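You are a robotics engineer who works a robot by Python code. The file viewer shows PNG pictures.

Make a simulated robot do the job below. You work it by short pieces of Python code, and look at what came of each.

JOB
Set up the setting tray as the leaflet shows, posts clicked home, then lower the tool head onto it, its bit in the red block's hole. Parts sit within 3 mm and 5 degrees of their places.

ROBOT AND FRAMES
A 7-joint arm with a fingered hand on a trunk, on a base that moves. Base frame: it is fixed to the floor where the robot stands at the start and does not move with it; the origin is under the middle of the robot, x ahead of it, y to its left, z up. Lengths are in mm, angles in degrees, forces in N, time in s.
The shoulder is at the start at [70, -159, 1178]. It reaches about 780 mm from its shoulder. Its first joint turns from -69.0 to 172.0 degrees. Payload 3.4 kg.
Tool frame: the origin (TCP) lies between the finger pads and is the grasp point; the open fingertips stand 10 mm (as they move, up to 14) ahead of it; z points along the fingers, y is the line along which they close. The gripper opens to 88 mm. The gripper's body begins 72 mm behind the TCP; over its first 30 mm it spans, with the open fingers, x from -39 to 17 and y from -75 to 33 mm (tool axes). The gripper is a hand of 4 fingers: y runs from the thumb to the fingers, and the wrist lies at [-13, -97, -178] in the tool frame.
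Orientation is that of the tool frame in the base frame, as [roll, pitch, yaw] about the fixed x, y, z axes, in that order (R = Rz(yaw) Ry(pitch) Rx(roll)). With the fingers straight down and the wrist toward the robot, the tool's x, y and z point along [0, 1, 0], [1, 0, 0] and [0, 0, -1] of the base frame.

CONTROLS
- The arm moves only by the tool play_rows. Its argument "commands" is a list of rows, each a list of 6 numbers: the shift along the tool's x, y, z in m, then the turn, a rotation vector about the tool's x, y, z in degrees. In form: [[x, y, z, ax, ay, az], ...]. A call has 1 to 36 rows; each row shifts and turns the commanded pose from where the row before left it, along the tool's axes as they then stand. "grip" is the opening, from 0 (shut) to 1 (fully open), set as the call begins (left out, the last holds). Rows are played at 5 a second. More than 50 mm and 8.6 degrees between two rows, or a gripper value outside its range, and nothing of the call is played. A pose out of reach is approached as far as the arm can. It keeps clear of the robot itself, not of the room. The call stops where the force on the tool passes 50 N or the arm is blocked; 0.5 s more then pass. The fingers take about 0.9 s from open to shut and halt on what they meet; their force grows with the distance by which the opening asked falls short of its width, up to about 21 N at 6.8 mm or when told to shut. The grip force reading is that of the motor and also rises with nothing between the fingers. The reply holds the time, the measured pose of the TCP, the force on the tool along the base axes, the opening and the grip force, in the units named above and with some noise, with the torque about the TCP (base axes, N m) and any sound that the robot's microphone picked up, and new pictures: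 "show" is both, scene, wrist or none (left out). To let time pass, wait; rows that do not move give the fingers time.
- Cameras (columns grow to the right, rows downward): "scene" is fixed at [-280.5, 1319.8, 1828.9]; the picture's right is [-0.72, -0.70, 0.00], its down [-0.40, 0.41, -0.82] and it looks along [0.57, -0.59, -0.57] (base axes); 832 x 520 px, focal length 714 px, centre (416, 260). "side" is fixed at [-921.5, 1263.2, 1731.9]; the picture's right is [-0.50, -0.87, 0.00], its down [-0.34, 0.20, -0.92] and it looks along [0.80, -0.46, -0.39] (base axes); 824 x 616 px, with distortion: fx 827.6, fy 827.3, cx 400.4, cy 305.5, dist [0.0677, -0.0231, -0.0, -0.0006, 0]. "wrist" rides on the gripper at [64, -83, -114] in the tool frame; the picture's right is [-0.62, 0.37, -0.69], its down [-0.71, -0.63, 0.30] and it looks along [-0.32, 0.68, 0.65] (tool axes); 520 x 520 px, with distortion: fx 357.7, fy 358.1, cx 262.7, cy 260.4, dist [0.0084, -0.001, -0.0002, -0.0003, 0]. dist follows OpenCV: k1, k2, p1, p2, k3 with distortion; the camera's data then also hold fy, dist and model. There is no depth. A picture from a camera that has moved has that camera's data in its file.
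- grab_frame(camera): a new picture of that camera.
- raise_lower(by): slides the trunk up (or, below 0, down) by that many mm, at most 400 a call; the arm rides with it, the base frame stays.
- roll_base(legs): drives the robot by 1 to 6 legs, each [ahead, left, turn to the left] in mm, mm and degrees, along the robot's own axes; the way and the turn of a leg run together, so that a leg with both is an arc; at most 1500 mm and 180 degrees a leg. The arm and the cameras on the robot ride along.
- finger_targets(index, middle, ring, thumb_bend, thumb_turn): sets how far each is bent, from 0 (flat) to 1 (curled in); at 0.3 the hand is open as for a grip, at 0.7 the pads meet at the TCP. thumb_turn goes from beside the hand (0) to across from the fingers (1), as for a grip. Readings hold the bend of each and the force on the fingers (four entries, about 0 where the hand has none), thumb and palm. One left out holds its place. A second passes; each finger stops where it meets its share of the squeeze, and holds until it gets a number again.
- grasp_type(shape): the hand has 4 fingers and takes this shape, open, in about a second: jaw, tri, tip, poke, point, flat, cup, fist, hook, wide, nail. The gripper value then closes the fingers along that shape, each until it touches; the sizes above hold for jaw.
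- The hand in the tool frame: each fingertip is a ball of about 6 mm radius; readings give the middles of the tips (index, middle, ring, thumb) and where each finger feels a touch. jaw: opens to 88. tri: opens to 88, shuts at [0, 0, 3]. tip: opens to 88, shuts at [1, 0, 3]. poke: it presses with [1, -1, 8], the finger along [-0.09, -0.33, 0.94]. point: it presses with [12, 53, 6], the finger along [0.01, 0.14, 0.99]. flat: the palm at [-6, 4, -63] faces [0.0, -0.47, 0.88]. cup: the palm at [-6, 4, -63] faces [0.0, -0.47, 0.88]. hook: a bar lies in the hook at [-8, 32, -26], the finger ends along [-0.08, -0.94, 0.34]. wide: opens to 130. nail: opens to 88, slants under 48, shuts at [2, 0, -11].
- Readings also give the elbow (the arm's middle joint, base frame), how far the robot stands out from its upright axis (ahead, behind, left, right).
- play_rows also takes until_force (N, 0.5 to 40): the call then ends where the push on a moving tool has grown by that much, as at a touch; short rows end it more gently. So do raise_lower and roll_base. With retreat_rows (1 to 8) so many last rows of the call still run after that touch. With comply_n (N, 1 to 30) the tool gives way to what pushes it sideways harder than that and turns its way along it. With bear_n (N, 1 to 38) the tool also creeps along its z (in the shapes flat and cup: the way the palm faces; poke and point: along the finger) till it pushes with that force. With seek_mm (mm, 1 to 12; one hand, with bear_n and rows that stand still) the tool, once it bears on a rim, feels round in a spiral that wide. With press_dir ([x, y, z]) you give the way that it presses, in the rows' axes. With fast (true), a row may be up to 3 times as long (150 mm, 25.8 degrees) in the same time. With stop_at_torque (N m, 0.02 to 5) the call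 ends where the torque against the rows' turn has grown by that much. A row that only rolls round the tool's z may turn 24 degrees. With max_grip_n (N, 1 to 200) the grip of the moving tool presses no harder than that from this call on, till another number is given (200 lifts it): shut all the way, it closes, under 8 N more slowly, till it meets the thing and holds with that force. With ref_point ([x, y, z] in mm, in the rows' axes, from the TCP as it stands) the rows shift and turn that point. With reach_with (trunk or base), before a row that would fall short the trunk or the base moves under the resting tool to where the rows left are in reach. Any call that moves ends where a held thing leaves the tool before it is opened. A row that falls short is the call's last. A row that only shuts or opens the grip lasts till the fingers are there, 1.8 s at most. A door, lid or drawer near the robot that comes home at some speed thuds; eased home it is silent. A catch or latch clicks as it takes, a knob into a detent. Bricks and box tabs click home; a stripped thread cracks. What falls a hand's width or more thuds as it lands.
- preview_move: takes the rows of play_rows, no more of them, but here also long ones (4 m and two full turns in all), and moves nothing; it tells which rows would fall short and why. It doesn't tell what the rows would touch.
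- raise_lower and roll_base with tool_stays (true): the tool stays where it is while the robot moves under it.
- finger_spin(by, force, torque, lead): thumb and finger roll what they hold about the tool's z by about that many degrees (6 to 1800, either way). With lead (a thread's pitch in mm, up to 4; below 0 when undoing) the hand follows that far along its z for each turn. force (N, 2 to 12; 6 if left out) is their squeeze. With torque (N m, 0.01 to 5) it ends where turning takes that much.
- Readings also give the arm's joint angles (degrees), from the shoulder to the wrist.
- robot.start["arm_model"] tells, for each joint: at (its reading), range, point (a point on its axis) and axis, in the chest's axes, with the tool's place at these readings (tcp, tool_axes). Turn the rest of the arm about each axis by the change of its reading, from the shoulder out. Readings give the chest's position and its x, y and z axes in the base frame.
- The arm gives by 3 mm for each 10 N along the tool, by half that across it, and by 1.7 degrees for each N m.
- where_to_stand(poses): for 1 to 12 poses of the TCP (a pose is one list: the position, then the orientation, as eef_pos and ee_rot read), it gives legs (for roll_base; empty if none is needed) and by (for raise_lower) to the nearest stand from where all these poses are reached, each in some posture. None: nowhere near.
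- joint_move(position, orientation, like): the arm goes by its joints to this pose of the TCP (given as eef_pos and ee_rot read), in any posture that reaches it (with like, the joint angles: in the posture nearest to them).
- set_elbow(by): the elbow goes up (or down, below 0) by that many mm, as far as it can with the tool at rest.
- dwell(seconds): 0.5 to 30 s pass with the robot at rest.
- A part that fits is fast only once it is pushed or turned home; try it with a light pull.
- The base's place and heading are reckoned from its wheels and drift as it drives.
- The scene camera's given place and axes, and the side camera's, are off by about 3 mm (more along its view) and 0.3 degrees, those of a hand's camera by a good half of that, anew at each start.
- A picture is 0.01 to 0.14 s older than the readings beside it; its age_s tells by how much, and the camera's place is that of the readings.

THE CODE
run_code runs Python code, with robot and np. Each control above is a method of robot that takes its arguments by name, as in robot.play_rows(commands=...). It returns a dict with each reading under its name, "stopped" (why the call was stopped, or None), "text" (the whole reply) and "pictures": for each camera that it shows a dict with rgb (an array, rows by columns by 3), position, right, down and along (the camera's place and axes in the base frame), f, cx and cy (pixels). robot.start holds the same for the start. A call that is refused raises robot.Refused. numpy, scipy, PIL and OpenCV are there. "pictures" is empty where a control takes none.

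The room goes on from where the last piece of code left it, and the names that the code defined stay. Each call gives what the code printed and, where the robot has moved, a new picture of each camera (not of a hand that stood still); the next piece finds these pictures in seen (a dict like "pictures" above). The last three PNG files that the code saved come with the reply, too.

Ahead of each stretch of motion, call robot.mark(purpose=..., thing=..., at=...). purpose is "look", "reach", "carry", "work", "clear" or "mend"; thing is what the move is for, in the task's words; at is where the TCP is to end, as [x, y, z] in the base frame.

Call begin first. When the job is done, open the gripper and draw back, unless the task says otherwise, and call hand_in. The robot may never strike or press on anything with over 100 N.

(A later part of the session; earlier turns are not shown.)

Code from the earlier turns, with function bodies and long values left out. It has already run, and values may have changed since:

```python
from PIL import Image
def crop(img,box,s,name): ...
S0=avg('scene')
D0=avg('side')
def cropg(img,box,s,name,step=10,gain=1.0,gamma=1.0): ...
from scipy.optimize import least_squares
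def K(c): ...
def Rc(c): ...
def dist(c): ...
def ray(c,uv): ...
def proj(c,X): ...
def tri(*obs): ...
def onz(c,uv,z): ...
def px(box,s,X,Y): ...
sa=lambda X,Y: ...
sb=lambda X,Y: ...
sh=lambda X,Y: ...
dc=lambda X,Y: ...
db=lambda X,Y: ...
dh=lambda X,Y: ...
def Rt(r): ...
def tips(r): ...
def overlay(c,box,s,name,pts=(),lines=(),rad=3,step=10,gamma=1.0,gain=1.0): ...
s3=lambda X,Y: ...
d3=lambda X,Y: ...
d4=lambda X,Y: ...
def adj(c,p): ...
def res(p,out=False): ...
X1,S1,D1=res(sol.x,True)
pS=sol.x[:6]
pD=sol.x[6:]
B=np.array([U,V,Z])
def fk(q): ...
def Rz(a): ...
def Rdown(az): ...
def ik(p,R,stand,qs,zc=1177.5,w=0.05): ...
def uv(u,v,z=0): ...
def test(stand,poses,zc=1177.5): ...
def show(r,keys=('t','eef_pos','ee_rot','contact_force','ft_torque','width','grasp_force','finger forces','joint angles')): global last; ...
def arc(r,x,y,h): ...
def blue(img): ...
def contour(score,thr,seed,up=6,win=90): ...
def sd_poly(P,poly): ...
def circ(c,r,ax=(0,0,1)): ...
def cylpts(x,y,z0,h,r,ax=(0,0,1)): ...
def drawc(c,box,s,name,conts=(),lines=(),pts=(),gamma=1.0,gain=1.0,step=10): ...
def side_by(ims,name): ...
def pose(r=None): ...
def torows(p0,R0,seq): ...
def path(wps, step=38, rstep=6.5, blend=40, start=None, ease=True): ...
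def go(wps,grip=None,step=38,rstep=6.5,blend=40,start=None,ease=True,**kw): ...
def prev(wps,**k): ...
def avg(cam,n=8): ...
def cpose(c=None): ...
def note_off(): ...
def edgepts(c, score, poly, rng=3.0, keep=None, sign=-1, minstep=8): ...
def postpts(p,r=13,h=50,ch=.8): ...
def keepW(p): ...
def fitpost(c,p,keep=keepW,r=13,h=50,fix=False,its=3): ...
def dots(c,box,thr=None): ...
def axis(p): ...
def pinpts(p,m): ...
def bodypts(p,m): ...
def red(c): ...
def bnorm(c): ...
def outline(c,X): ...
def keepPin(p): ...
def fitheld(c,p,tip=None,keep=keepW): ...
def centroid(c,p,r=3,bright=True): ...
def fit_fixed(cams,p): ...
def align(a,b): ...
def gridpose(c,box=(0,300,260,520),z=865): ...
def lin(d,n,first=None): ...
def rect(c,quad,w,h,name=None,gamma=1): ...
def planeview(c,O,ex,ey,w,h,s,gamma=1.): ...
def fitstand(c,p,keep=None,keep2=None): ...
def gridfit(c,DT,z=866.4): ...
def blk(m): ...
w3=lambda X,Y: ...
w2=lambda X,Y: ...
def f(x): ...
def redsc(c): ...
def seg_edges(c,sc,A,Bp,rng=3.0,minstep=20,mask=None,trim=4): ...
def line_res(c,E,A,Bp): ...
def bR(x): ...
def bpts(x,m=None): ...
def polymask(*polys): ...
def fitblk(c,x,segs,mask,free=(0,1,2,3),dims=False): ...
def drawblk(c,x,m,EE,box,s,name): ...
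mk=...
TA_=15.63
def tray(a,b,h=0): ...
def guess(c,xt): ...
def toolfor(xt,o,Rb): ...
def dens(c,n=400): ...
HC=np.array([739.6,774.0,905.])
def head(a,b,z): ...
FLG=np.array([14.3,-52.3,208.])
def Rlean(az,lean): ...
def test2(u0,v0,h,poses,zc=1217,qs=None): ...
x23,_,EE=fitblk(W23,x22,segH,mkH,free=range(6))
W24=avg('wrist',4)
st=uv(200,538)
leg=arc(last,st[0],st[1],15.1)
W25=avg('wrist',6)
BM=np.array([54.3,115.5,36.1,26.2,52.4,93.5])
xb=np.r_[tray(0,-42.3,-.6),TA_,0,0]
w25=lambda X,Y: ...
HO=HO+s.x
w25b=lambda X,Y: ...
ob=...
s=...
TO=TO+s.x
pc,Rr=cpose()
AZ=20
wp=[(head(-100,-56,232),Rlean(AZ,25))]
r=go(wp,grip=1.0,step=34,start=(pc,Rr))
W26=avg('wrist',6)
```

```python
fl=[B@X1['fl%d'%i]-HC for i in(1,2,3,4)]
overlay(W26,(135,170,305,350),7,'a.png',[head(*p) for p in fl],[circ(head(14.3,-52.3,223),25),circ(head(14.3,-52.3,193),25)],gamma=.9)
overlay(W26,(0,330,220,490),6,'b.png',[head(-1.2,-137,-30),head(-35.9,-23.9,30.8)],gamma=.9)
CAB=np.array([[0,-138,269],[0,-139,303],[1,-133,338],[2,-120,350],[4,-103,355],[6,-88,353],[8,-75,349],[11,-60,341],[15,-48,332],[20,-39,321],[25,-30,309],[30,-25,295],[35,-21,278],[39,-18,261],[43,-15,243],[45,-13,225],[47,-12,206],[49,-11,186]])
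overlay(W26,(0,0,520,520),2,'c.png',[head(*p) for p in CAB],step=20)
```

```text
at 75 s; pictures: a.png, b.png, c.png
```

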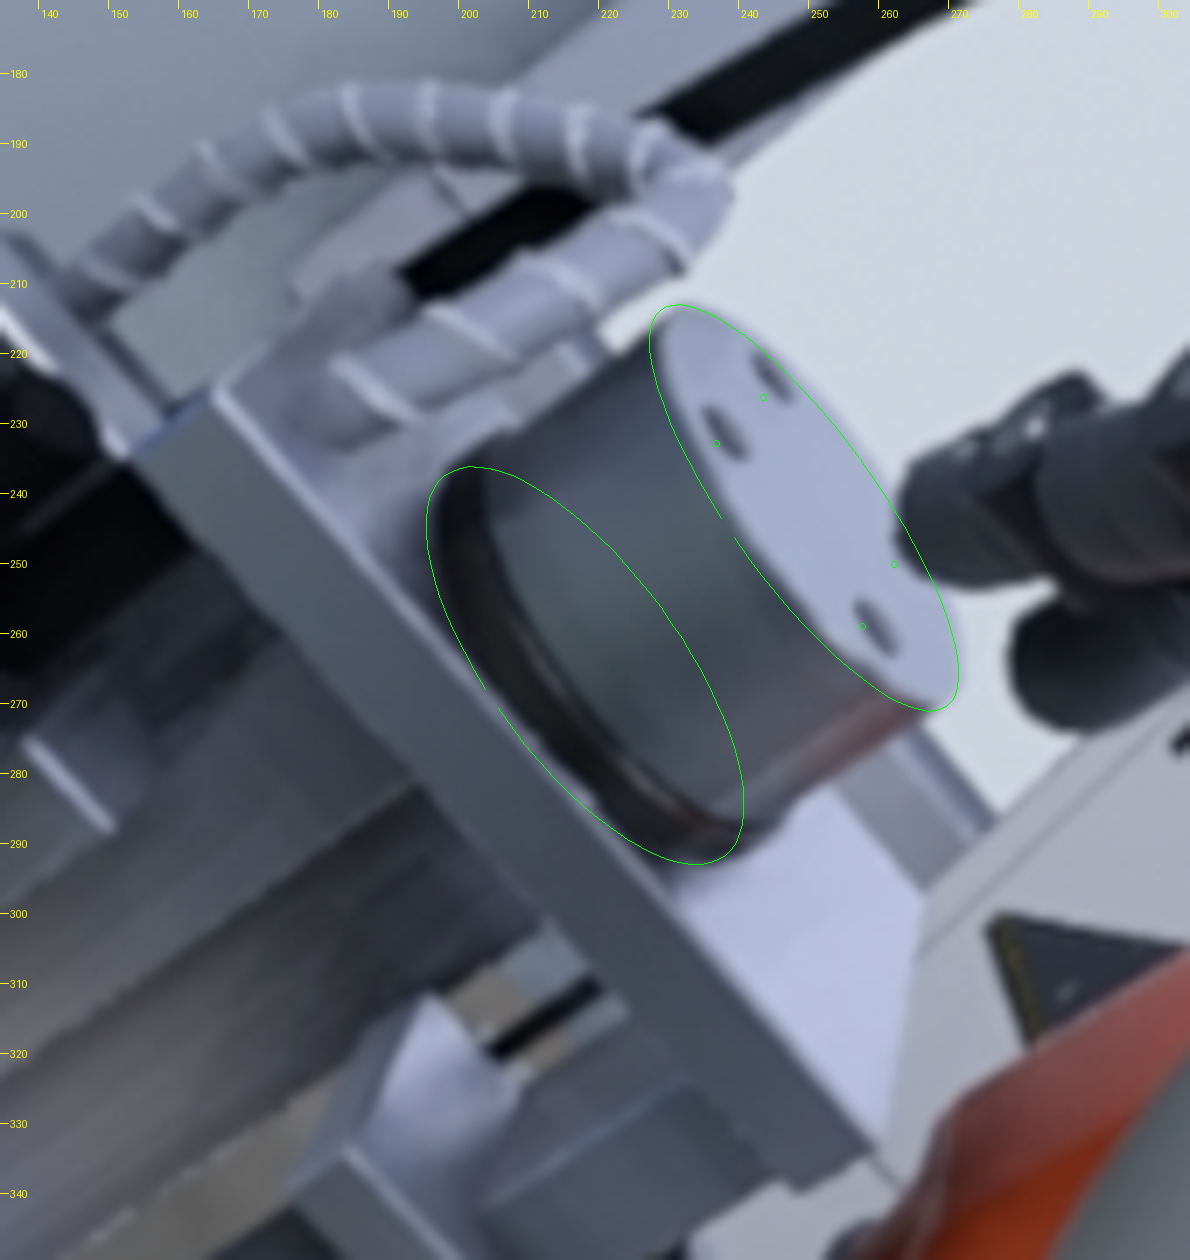

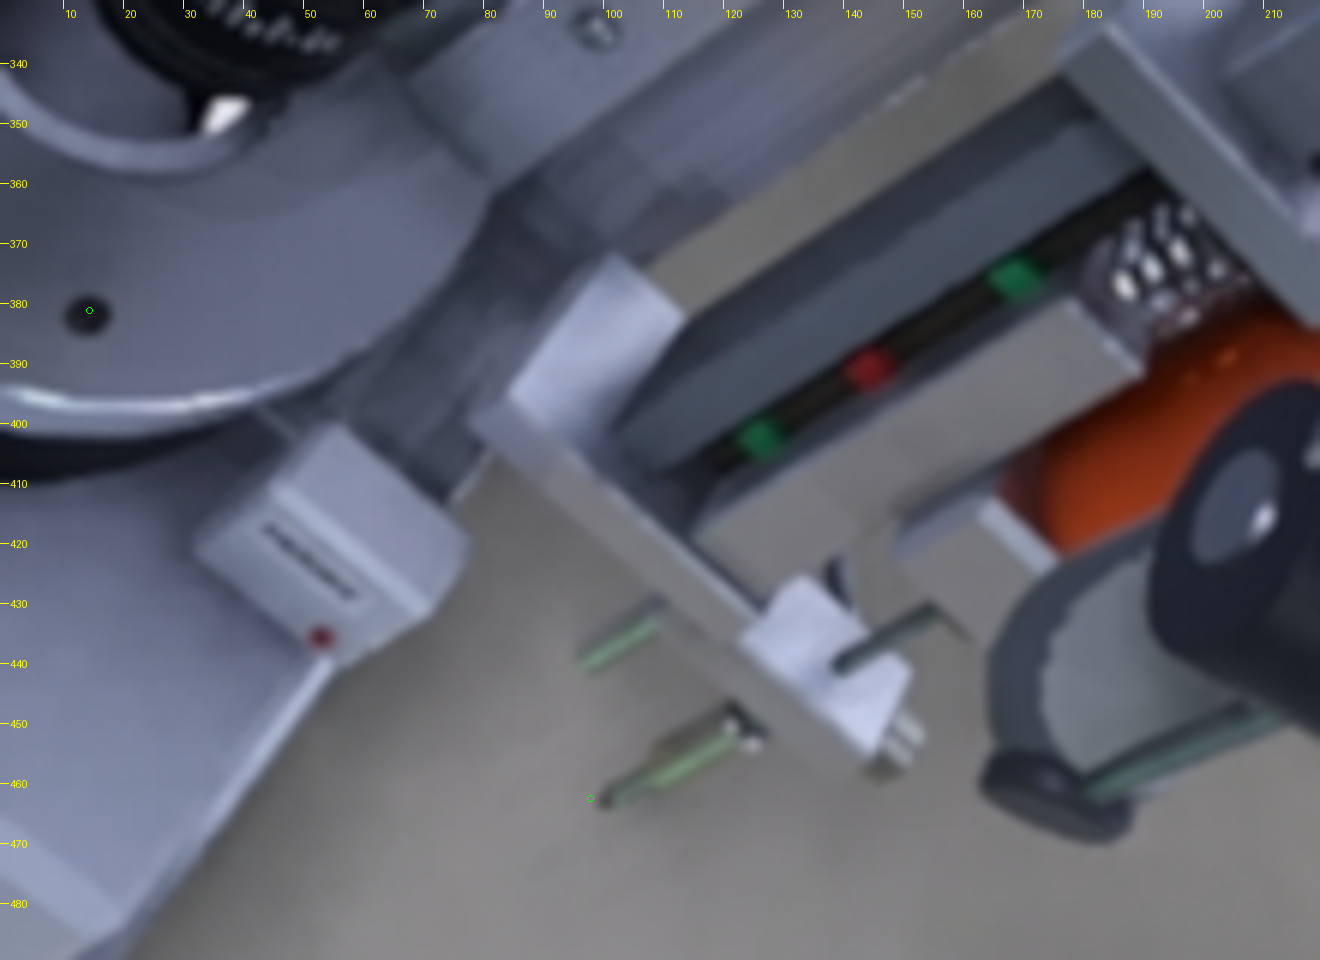

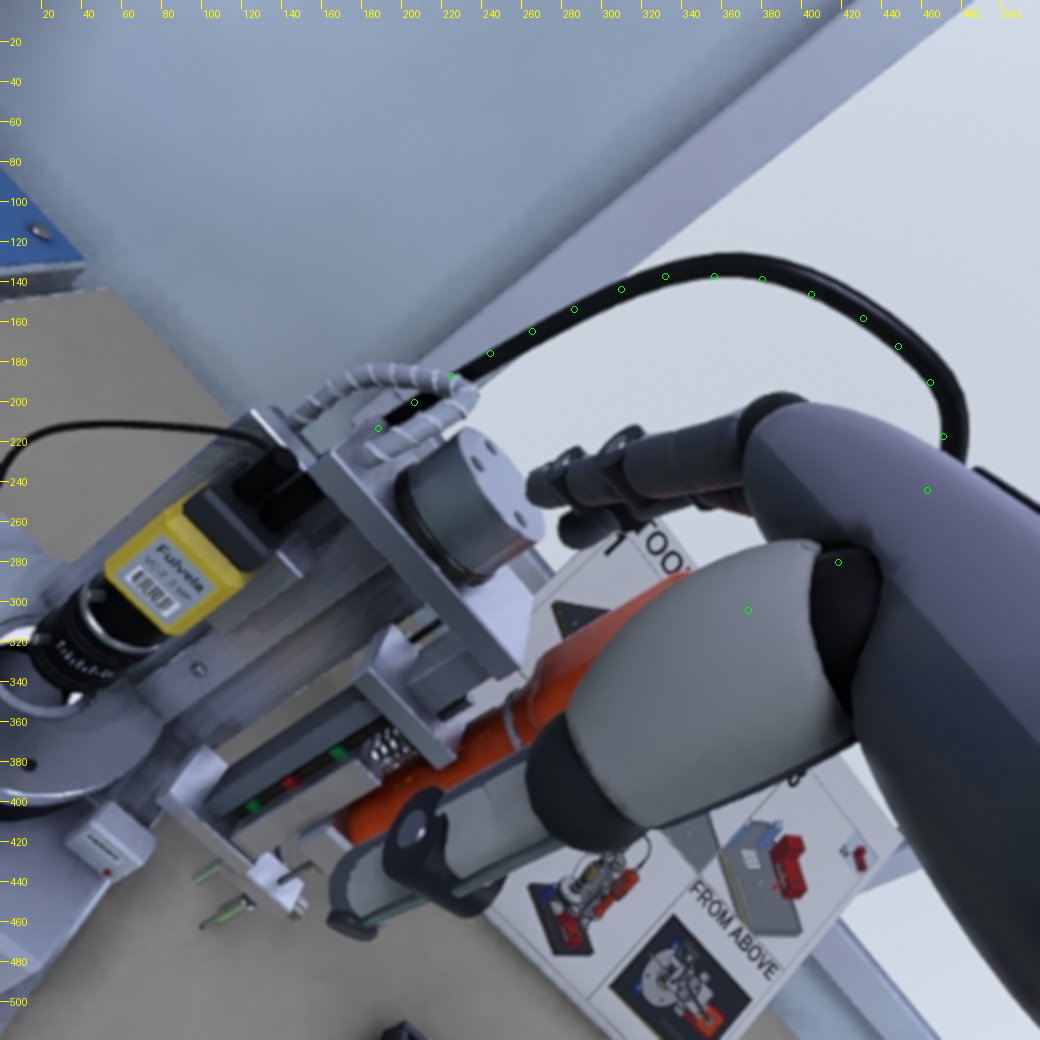

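```python
def chain(pts,rs,n=6):
    out=[]
    for i in range(len(pts)-1):
        for t in np.linspace(0,1,n): out.append(np.r_[(1-t)*np.array(pts[i])+t*np.array(pts[i+1]),(1-t)*rs[i]+t*rs[i+1]])
    return out
def handmodel(o):
    H=[]
    for x in(8,-8): H+=chain([(x,o,2),(x,o+3,-12),(x,o*.5+25,-35),(x*.9,25,-68)],[6,8,9,12])
    H+=chain([(0,-o,1.5),(0,-o-2,-20),(0,-50,-50),(0,-50,-75)],[7,10,16,16])
    H+=chain([(-21,-6,-47),(-22,12,-35),(-24,30,-45),(-24,22,-68)],[6,8,9,11])
    for x in(5,-10,-25): H+=chain([(x,22,-68),(x,-40,-122),(-13,-97,-178)],[13,16,36],10)
    return np.array(H)
CB=dens(CAB+[0,0,3.],150); SP=dens(np.array([[-2,-15,193],[5,-18,220],[21,-18,232],[40,-5,215],[52,10,160.]]),60)
def sdbox(X,lo,hi):
    q=np.maximum(np.array(lo)-X,X-np.array(hi)); return np.linalg.norm(np.maximum(q,0),axis=1)+np.minimum(q.max(1),0)
def clear(p,R,o=49,Ho=None,Rh=None):
    Ho=HO if Ho is None else Ho; Rh=Rz(TA_) if Rh is None else Rh
    H=handmodel(o); X=(p+H[:,:3]@R.T-Ho)@Rh; r=H[:,3]
    rad=np.linalg.norm(X[:,:2]-[14.3,-52.3],axis=1)-25.5; dz=X[:,2]-224
    fl=np.where((rad>0)&(dz>0),np.hypot(rad,dz),np.maximum(rad,dz))
    return np.array([(np.linalg.norm(X[:,None]-CB,axis=2).min(1)-r-3).min(),(np.linalg.norm(X[:,None]-SP,axis=2).min(1)-r-4.5).min(),(fl-r).min(),(sdbox(X,[-11.5,-105,182],[39.5,-5,193])-r).min(),(sdbox(X,[-22,-163,190],[22,-115,262])-r).min()])
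pc,Rr=cpose()
for AZ in(20,15.6):
    wp=[(head(-22,-61,228),Rlean(AZ,25)),(head(6,-58,220),Rlean(AZ,17)),(head(14.3,-52.8,210),Rdown(AZ))]
    rows,seq=path(wp,step=16,rstep=4,blend=14,start=(pc,Rr))
    print('az',AZ,'cable spiral flange plate driver')
    for p,R in seq: print(((p-HO)@Rz(TA_)).round(),clear(p,R).round())
```

```text
az 20 cable spiral flange plate driver
[-93. -57. 232.] [79. 57. 39. 62. 52.]
[-80. -58. 231.] [69. 48. 30. 56. 47.]
[-65. -59. 230.] [56. 37. 21. 51. 43.]
[-50. -59. 230.] [43. 29. 18. 49. 33.]
[-34. -60. 229.] [33. 25. 18. 49. 27.]
[-19. -61. 227.] [24. 24. 15. 46. 24.]
[ -5. -59. 223.] [17. 25.  8. 33. 25.]
[  6. -58. 220.] [15. 28.  9. 25. 26.]
[  8. -57. 217.] [13. 29. 11. 23. 28.]
[ 10. -55. 215.] [10. 29. 13. 23. 30.]
[ 12. -54. 213.] [ 9. 30. 15. 22. 30.]
[ 14. -53. 211.] [ 8. 30. 14. 21. 31.]
[ 14. -53. 210.] [ 8. 30. 13. 21. 32.]
az 15.6 cable spiral flange plate driver
[-93. -57. 232.] [79. 57. 39. 62. 52.]
[-80. -58. 231.] [69. 48. 30. 56. 46.]
[-65. -59. 230.] [56. 38. 21. 51. 42.]
[-50. -59. 230.] [44. 31. 18. 49. 34.]
[-34. -60. 229.] [34. 27. 18. 49. 27.]
[-19. -61. 227.] [25. 27. 15. 46. 24.]
[ -5. -59. 223.] [20. 28.  8. 34. 25.]
[  6. -58. 220.] [16. 32.  9. 25. 25.]
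[  8. -57. 217.] [14. 32. 11. 23. 26.]
[ 10. -55. 215.] [11. 32. 13. 23. 28.]
[ 12. -54. 213.] [10. 33. 16. 22. 29.]
[ 14. -53. 211.] [ 9. 33. 14. 21. 29.]
[ 14. -53. 210.] [ 8. 34. 13. 21. 30.]
at 75 s; pictures: none, as the robot has not moved
```

```python
AZ=17
wp=[(head(-22,-61,229),Rlean(AZ,25)),(head(8,-58,221),Rlean(AZ,17)),(head(15.0,-52.3,209),Rdown(AZ))]
prev(wp+[(head(15,-52.3,259),Rdown(AZ)),(tray(14.3,-47.7,53+208+50),Rdown(AZ)),(tray(14.3,-47.7,53+208),Rdown(AZ))],start=(pc,Rr))
r=go(wp,step=16,rstep=4,blend=14,start=(pc,Rr)); note_off(); print(r['trunk travel left (down, up)'],r['fingertips'])
W27=avg('wrist',6); r27=last
overlay(W27,(150,200,380,430),5,'a.png',[head(*p) for p in fl],[circ(head(14.3,-52.3,224),25),circ(head(14.3,-52.3,193),25)],gamma=.8)
```

```text
19 rows every row is in reach
fingertips at the last pose, as now bent (base frame): [[632.0, 566.0, 1122.0], [637.0, 551.0, 1121.0], [588.0, 522.0, 1171.0], [540.0, 529.0, 1123.0]]
stopped: None | t=78.8 eef_pos=[536.7, 907.1, 1111.8] ee_rot=[-179.8, -0.1, 106.9] contact_force=[0.1, 0.1, 0.4] ft_torque=[0.01, 0.0, 0.01] width=83.1 grasp_force=0.1 finger forces=[0.0, 0.0, 0.1, 0.1, 0.0, 0.0] joint angles=[107.6, -8.8, 84.4, 59.9, 74.7, 77.7, -109.7]
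   > joints allow a turn about the tool's z of: [20.0, -50.0]
   cam-derived tcp [ 535.84  906.82 1113.61] [-179.97   -0.23  106.79]
[-816.0, 24.0] [[8.1, 48.8, 1.9], [-8.0, 49.2, 2.7], [-20.6, -6.2, -47.2], [-0.3, -49.8, 1.5]]
at 79 s; pictures: scene, wrist, side, a.png
```

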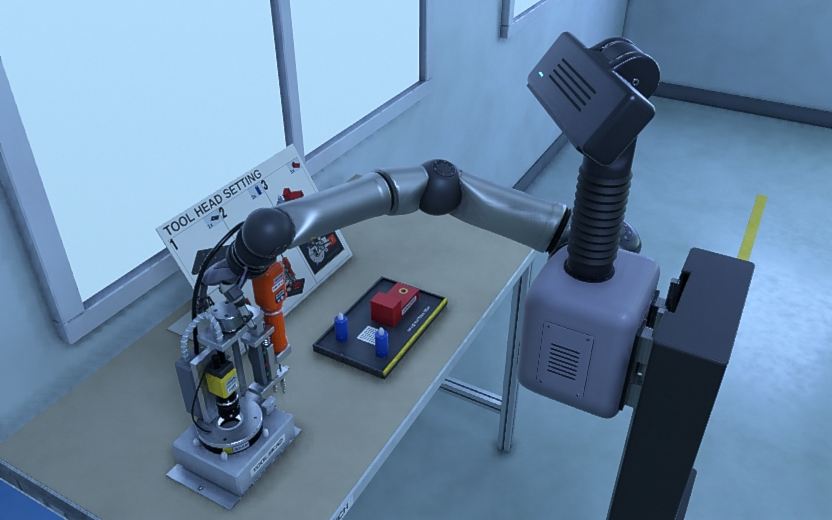

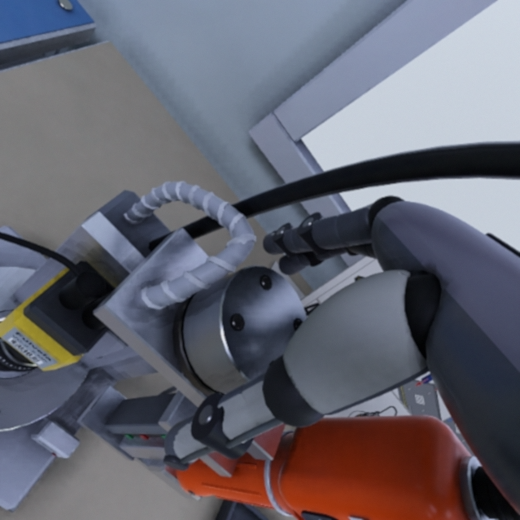

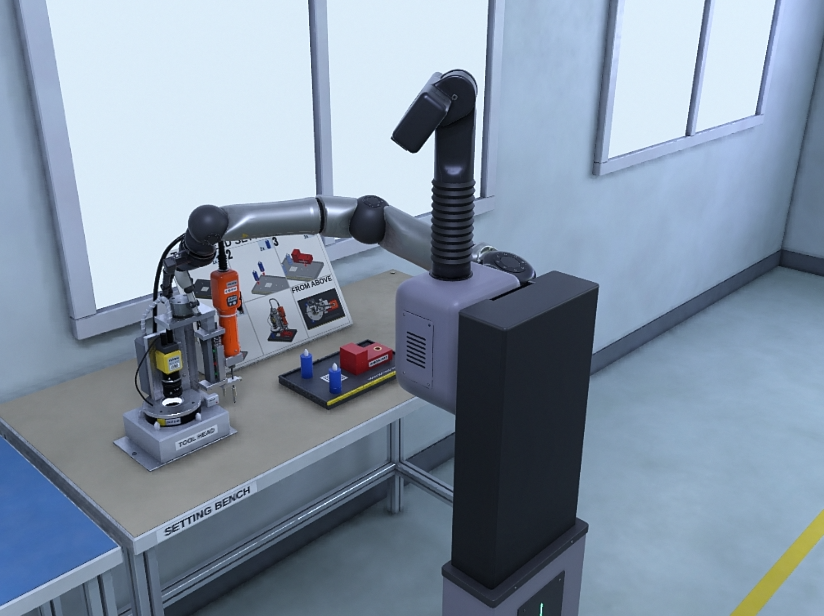

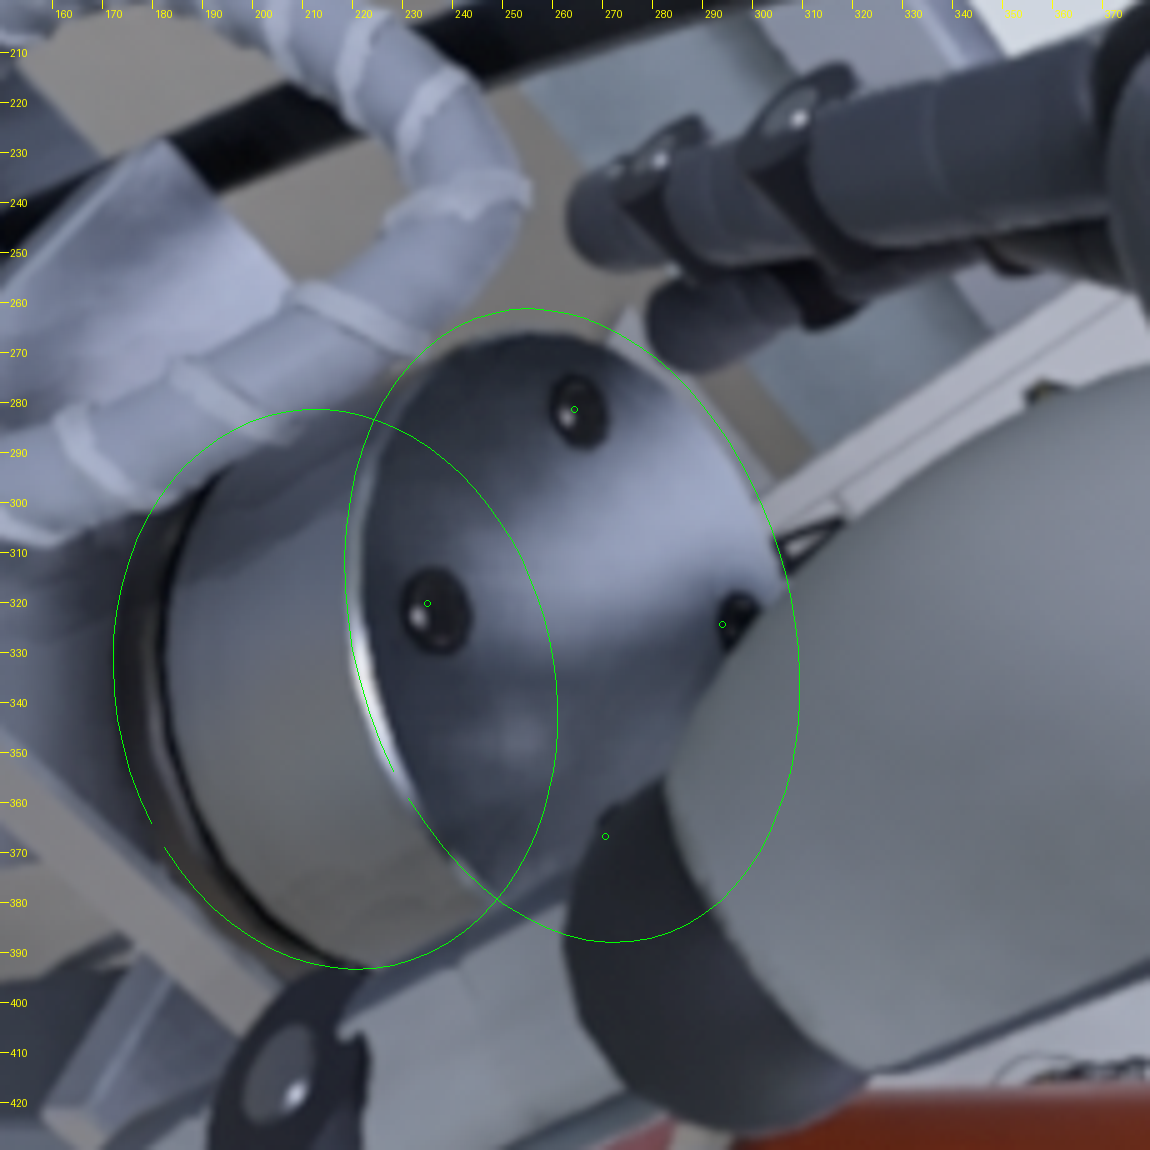

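```python
a26=lambda X,Y:px((135,170),7,X,Y); a27=lambda X,Y:px((150,200),5,X,Y)
h3,e=tri((W26,a26(725,433)),(W27,a27(436,611))); print(h3,e)
h4,e=tri((W26,a26(773,378)),(W27,a27(578,412))); print(h4,e)
zt=(h3[2]+h4[2])/2; h2=onz(W26,a26(877,628),zt); h1=onz(W27,a27(741,628),zt); print(h1,h2)
fc=(h1+h3)/2; pc,Rr=cpose(W27); print('flange top centre',fc,(h2+h4)/2,'tool',Rr.T@(fc-pc))
cropg(W27['rgb'],(0,330,270,520),5,'a.png',10,gamma=.8)
cropg(W27['rgb'],(0,170,220,380),5,'b.png',10,gamma=.8)
S27=adj(avg('scene',6),pS); D27=adj(avg('side',6),pD)
side_by([cropg(S27['rgb'],(185,230,295,350),7,None,10,gamma=.8),cropg(D27['rgb'],(140,220,240,340),7,None,10,gamma=.8)],'c.png')
```

```text
[ 520.66  915.12 1130.49] [ 0.33  0.15 -0.59 -0.34]
[ 544.33  919.59 1130.49] [ 0.16  0.07 -0.28 -0.16]
[ 548.84  895.83 1130.49] [ 524.98  891.47 1130.49]
flange top centre [ 534.75  905.47 1130.49] [ 534.66  905.53 1130.49] tool [ -0.91  -1.44 -16.89]
at 79 s; pictures: a.png, b.png, c.png
```

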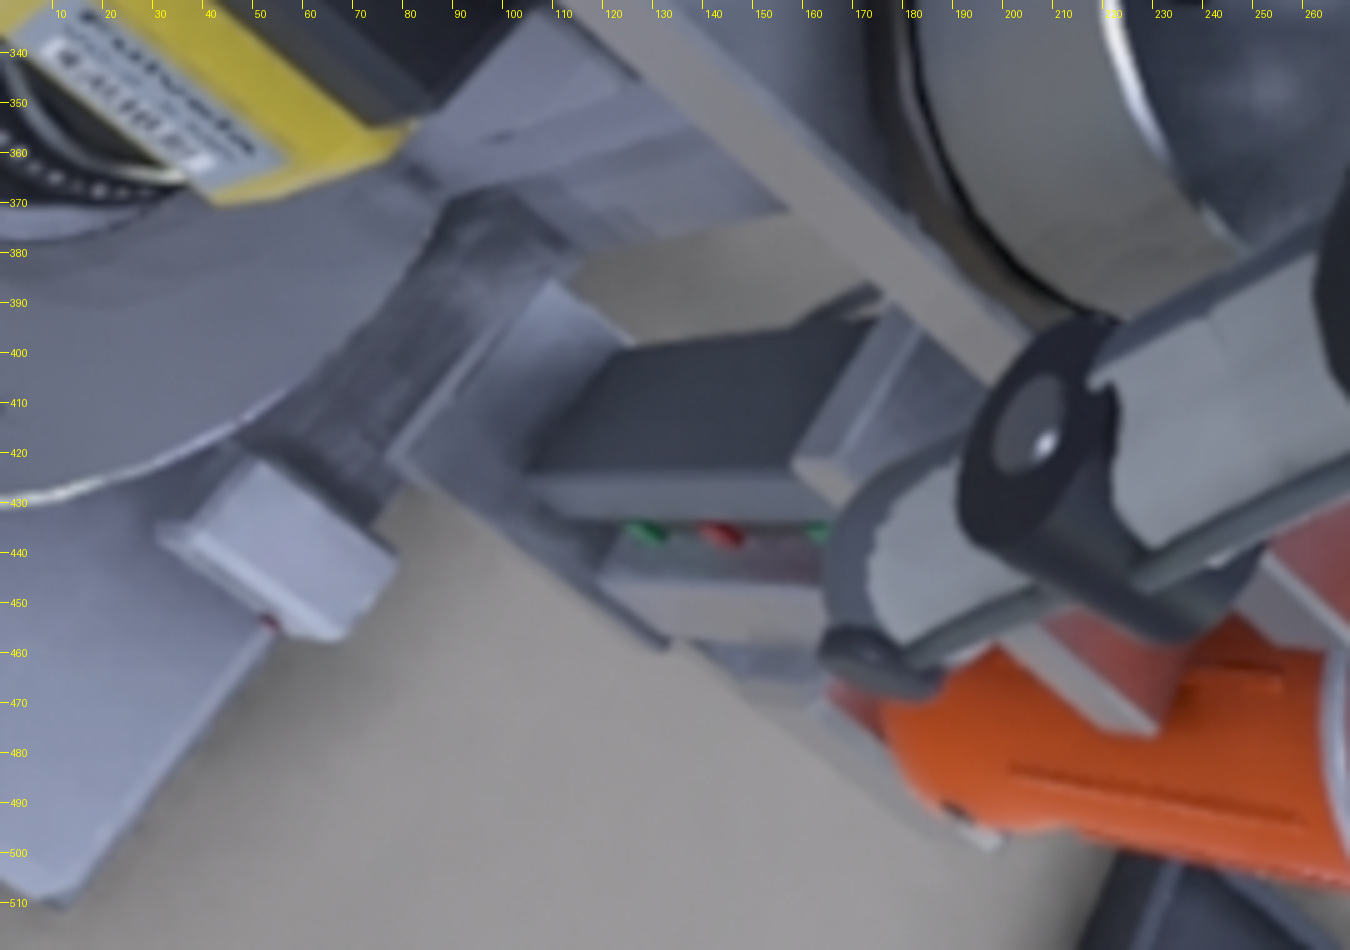

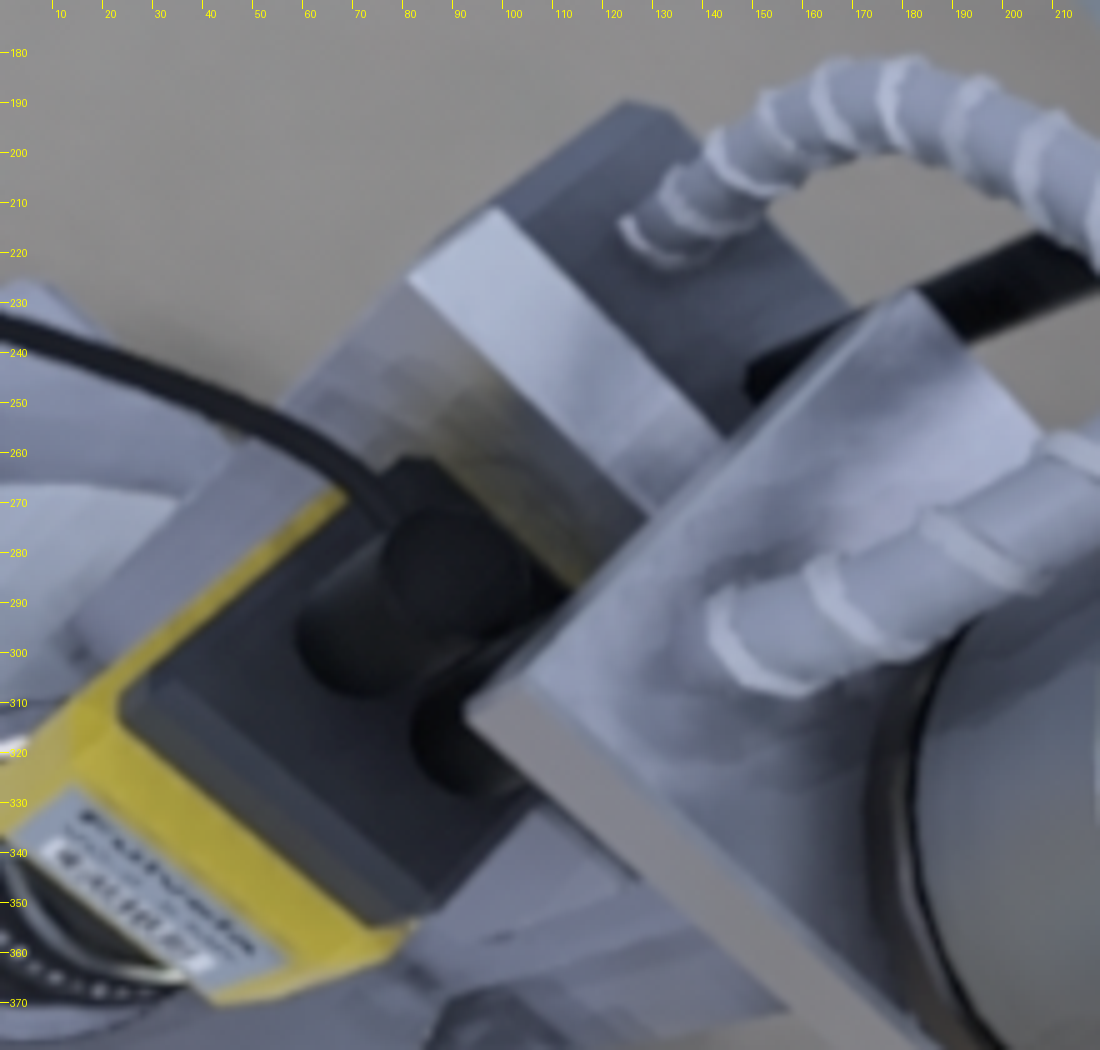

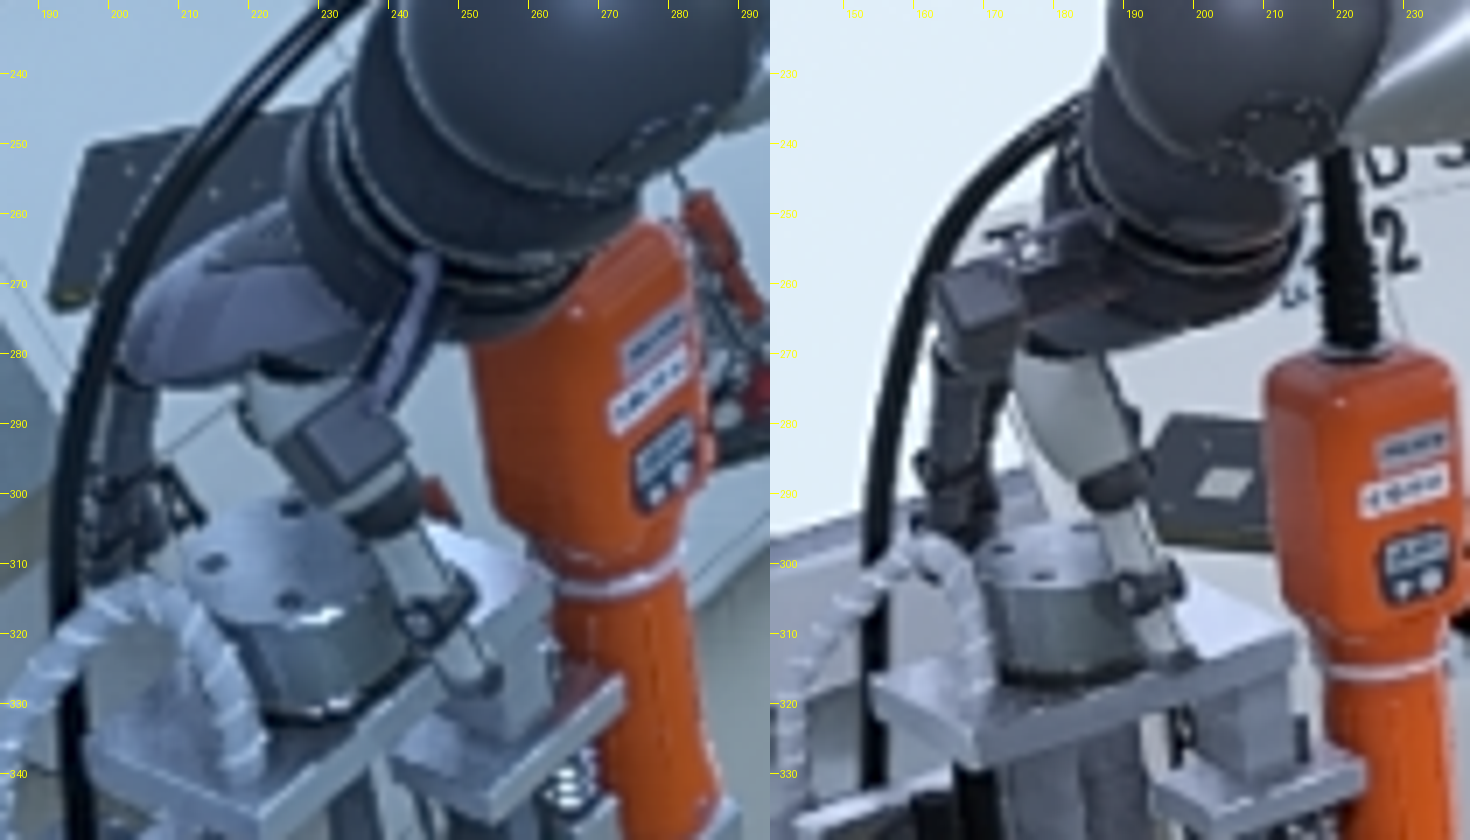

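```python
r=show(robot.play_rows(commands=[[0,-0.0018,0,0,0,0]]+[[0]*6]*11,grip=0.0)); note_off(); print(r['fingertips'],r.get('touch'),r['bend'])
W28=avg('wrist',8); r28=last
```

```text
stopped: None | t=82.5 eef_pos=[534.8, 906.5, 1113.3] ee_rot=[-179.8, -0.1, 107.0] contact_force=[0.2, 2.4, -1.3] ft_torque=[0.02, -0.01, 0.06] width=37.5 grasp_force=20.8 finger forces=[10.9, 10.5, 0.1, 0.1, 20.2, 0.1] joint angles=[107.8, -8.3, 84.5, 60.9, 74.7, 77.9, -109.3]
   > mean force: [0.27, 0.37, 0.0]
   > joints allow a turn about the tool's z of: [20.0, -50.0]
   cam-derived tcp [ 535.49  907.2  1112.88] [-179.96   -0.05  106.92]
[[7.2, 25.1, 3.5], [-8.4, 25.6, 3.2], [-21.0, -4.0, -53.8], [-1.0, -29.7, 1.0]] [[6.0, 21.4, 2.6], [-6.5, 22.3, 2.9], None, [0.4, -25.7, 2.2]] [0.53, 0.53, 1.0, 0.55, 1.0]
at 83 s; pictures: scene, wrist, side
```

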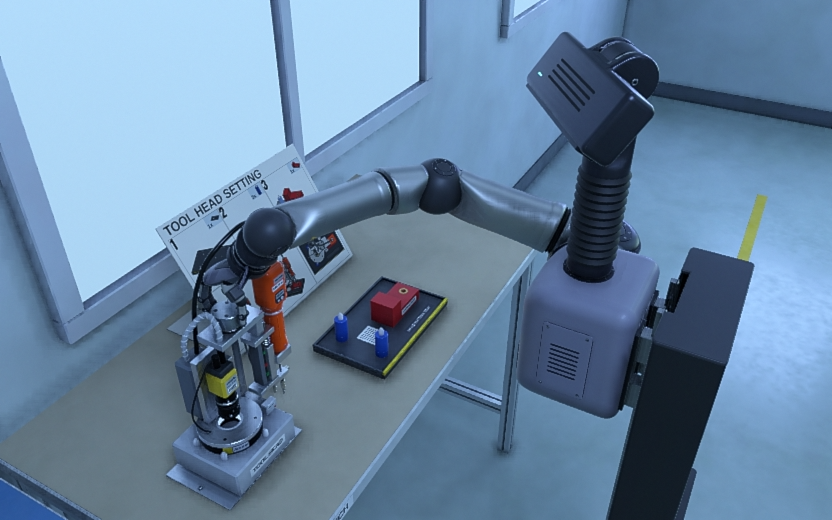

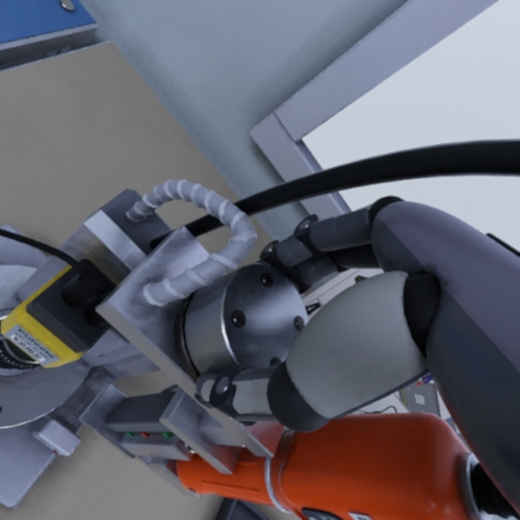

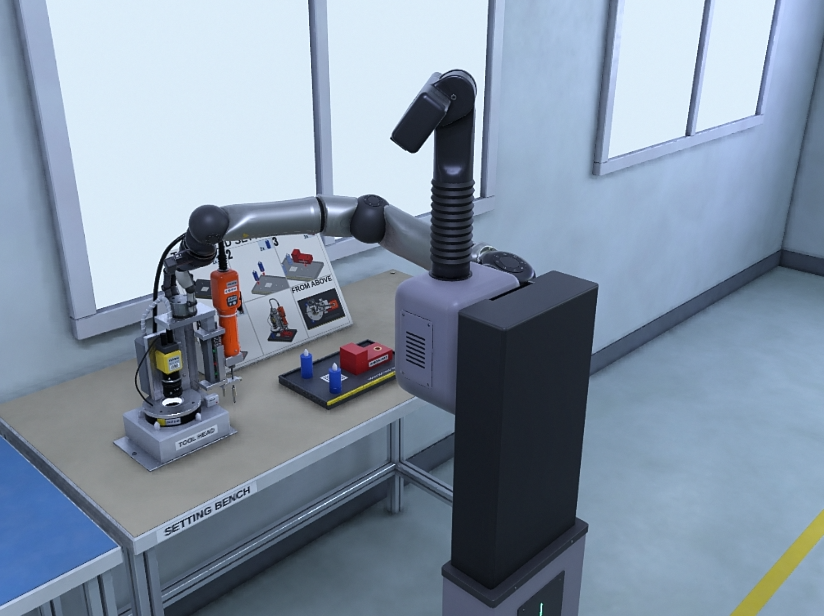

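```python
robot.mark(purpose='carry',thing='tool head',at=[float(x) for x in tray(14.3,-47.7,53+208)])
r=show(robot.play_rows(commands=lin([0,0,16],7)+[[0]*6]*3)); note_off(); print(r['fingertips'],r.get('touch'))
W29=avg('wrist',8); r29=last
a=W28['rgb'].mean(2); b=W29['rgb'].mean(2)
Image.fromarray(np.dstack([a,b,b]).astype(np.uint8)).resize((1040,1040),Image.BICUBIC).save('a.png')
```

```text
stopped: stopped in row 10: the held thing left the tool; the commanded pose is now the measured one | t=85.0 eef_pos=[534.4, 906.1, 1137.6] ee_rot=[180.0, -0.2, 106.8] contact_force=[-0.2, -0.2, -0.3] ft_torque=[0.01, 0.01, 0.02] width=8.2 grasp_force=0.0 finger forces=[0.1, 0.0, 0.0, 0.0, 0.1, 0.2] joint angles=[110.0, -8.7, 86.0, 59.0, 76.3, 79.4, -111.3]
   > mean force: [0.25, -0.66, -6.84]
   > joints allow a turn about the tool's z of: [20.0, -50.0]
   cam-derived tcp [ 535.21  904.67 1138.23] [179.88  -0.31 106.85]
[[7.5, 11.4, 2.6], [-6.4, 8.5, 2.1], [-21.4, -5.6, -47.3], [0.7, -10.7, 2.7]] None
at 85 s; pictures: scene, wrist, side, a.png
```

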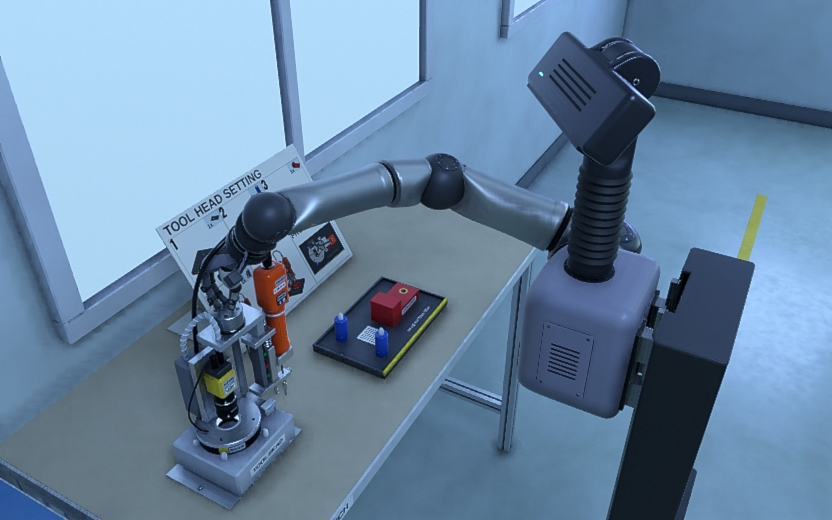

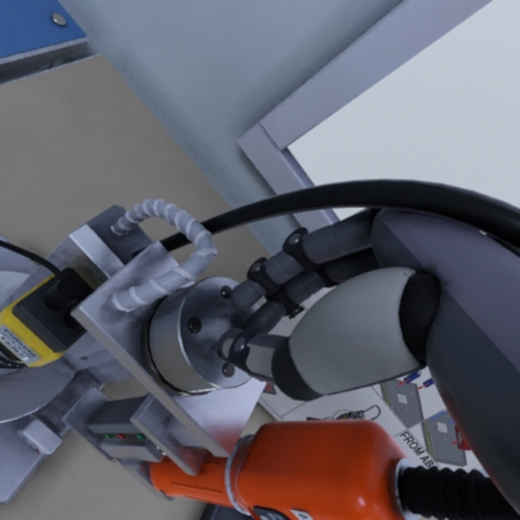

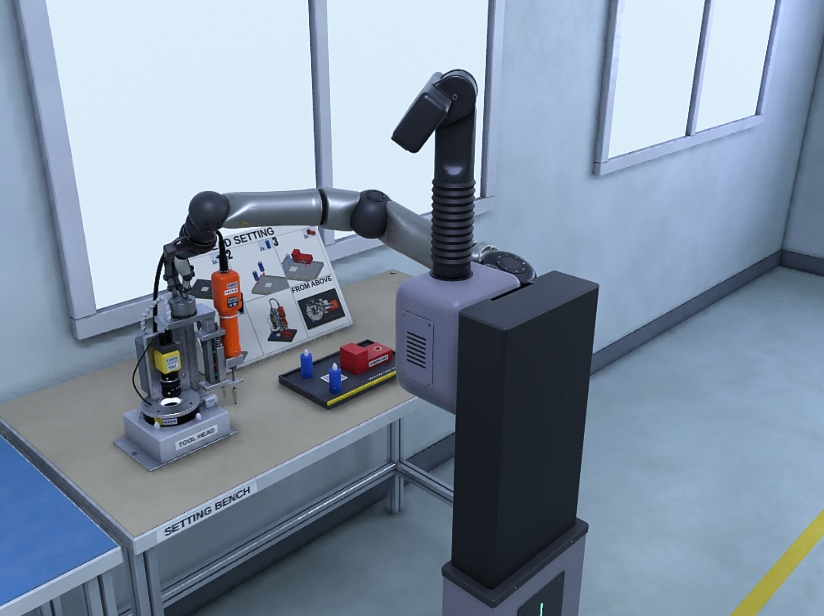

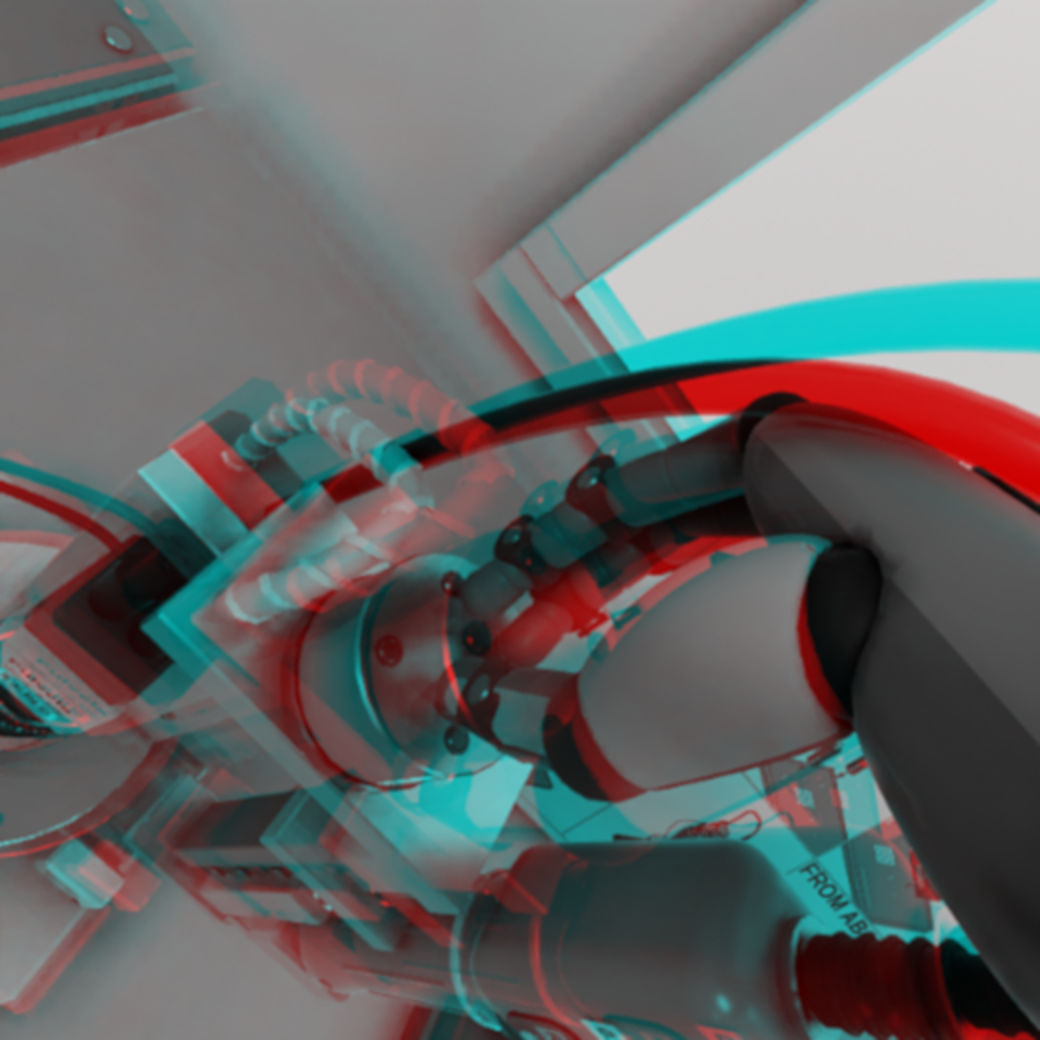

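```python
print(r29['trunk travel left (down, up)'],r29['bend'])
HO=np.array([534.7,905.5,1130.5])-Rz(TA_)@[14.3,-52.3,224]; print(HO)
cropg(W26['rgb'],(80,190,280,400),6,'a.png',10,gamma=.65)
S29=adj(avg('scene',8),pS); D29=adj(avg('side',8),pD)
side_by([cropg(S0['rgb'],(170,290,305,470),5,None,10,gamma=.8),cropg(S29['rgb'],(170,290,305,470),5,None,10,gamma=.8)],'b.png')
side_by([cropg(D0['rgb'],(125,285,250,440),6,None,10,gamma=.8),cropg(D29['rgb'],(125,285,250,440),6,None,10,gamma=.8)],'c.png')
```

```text
[-816.0, 24.0] [0.65, 0.67, 0.95, 0.66, 1.0]
[506.84 952.01 906.5 ]
at 85 s; pictures: a.png, b.png, c.png
```

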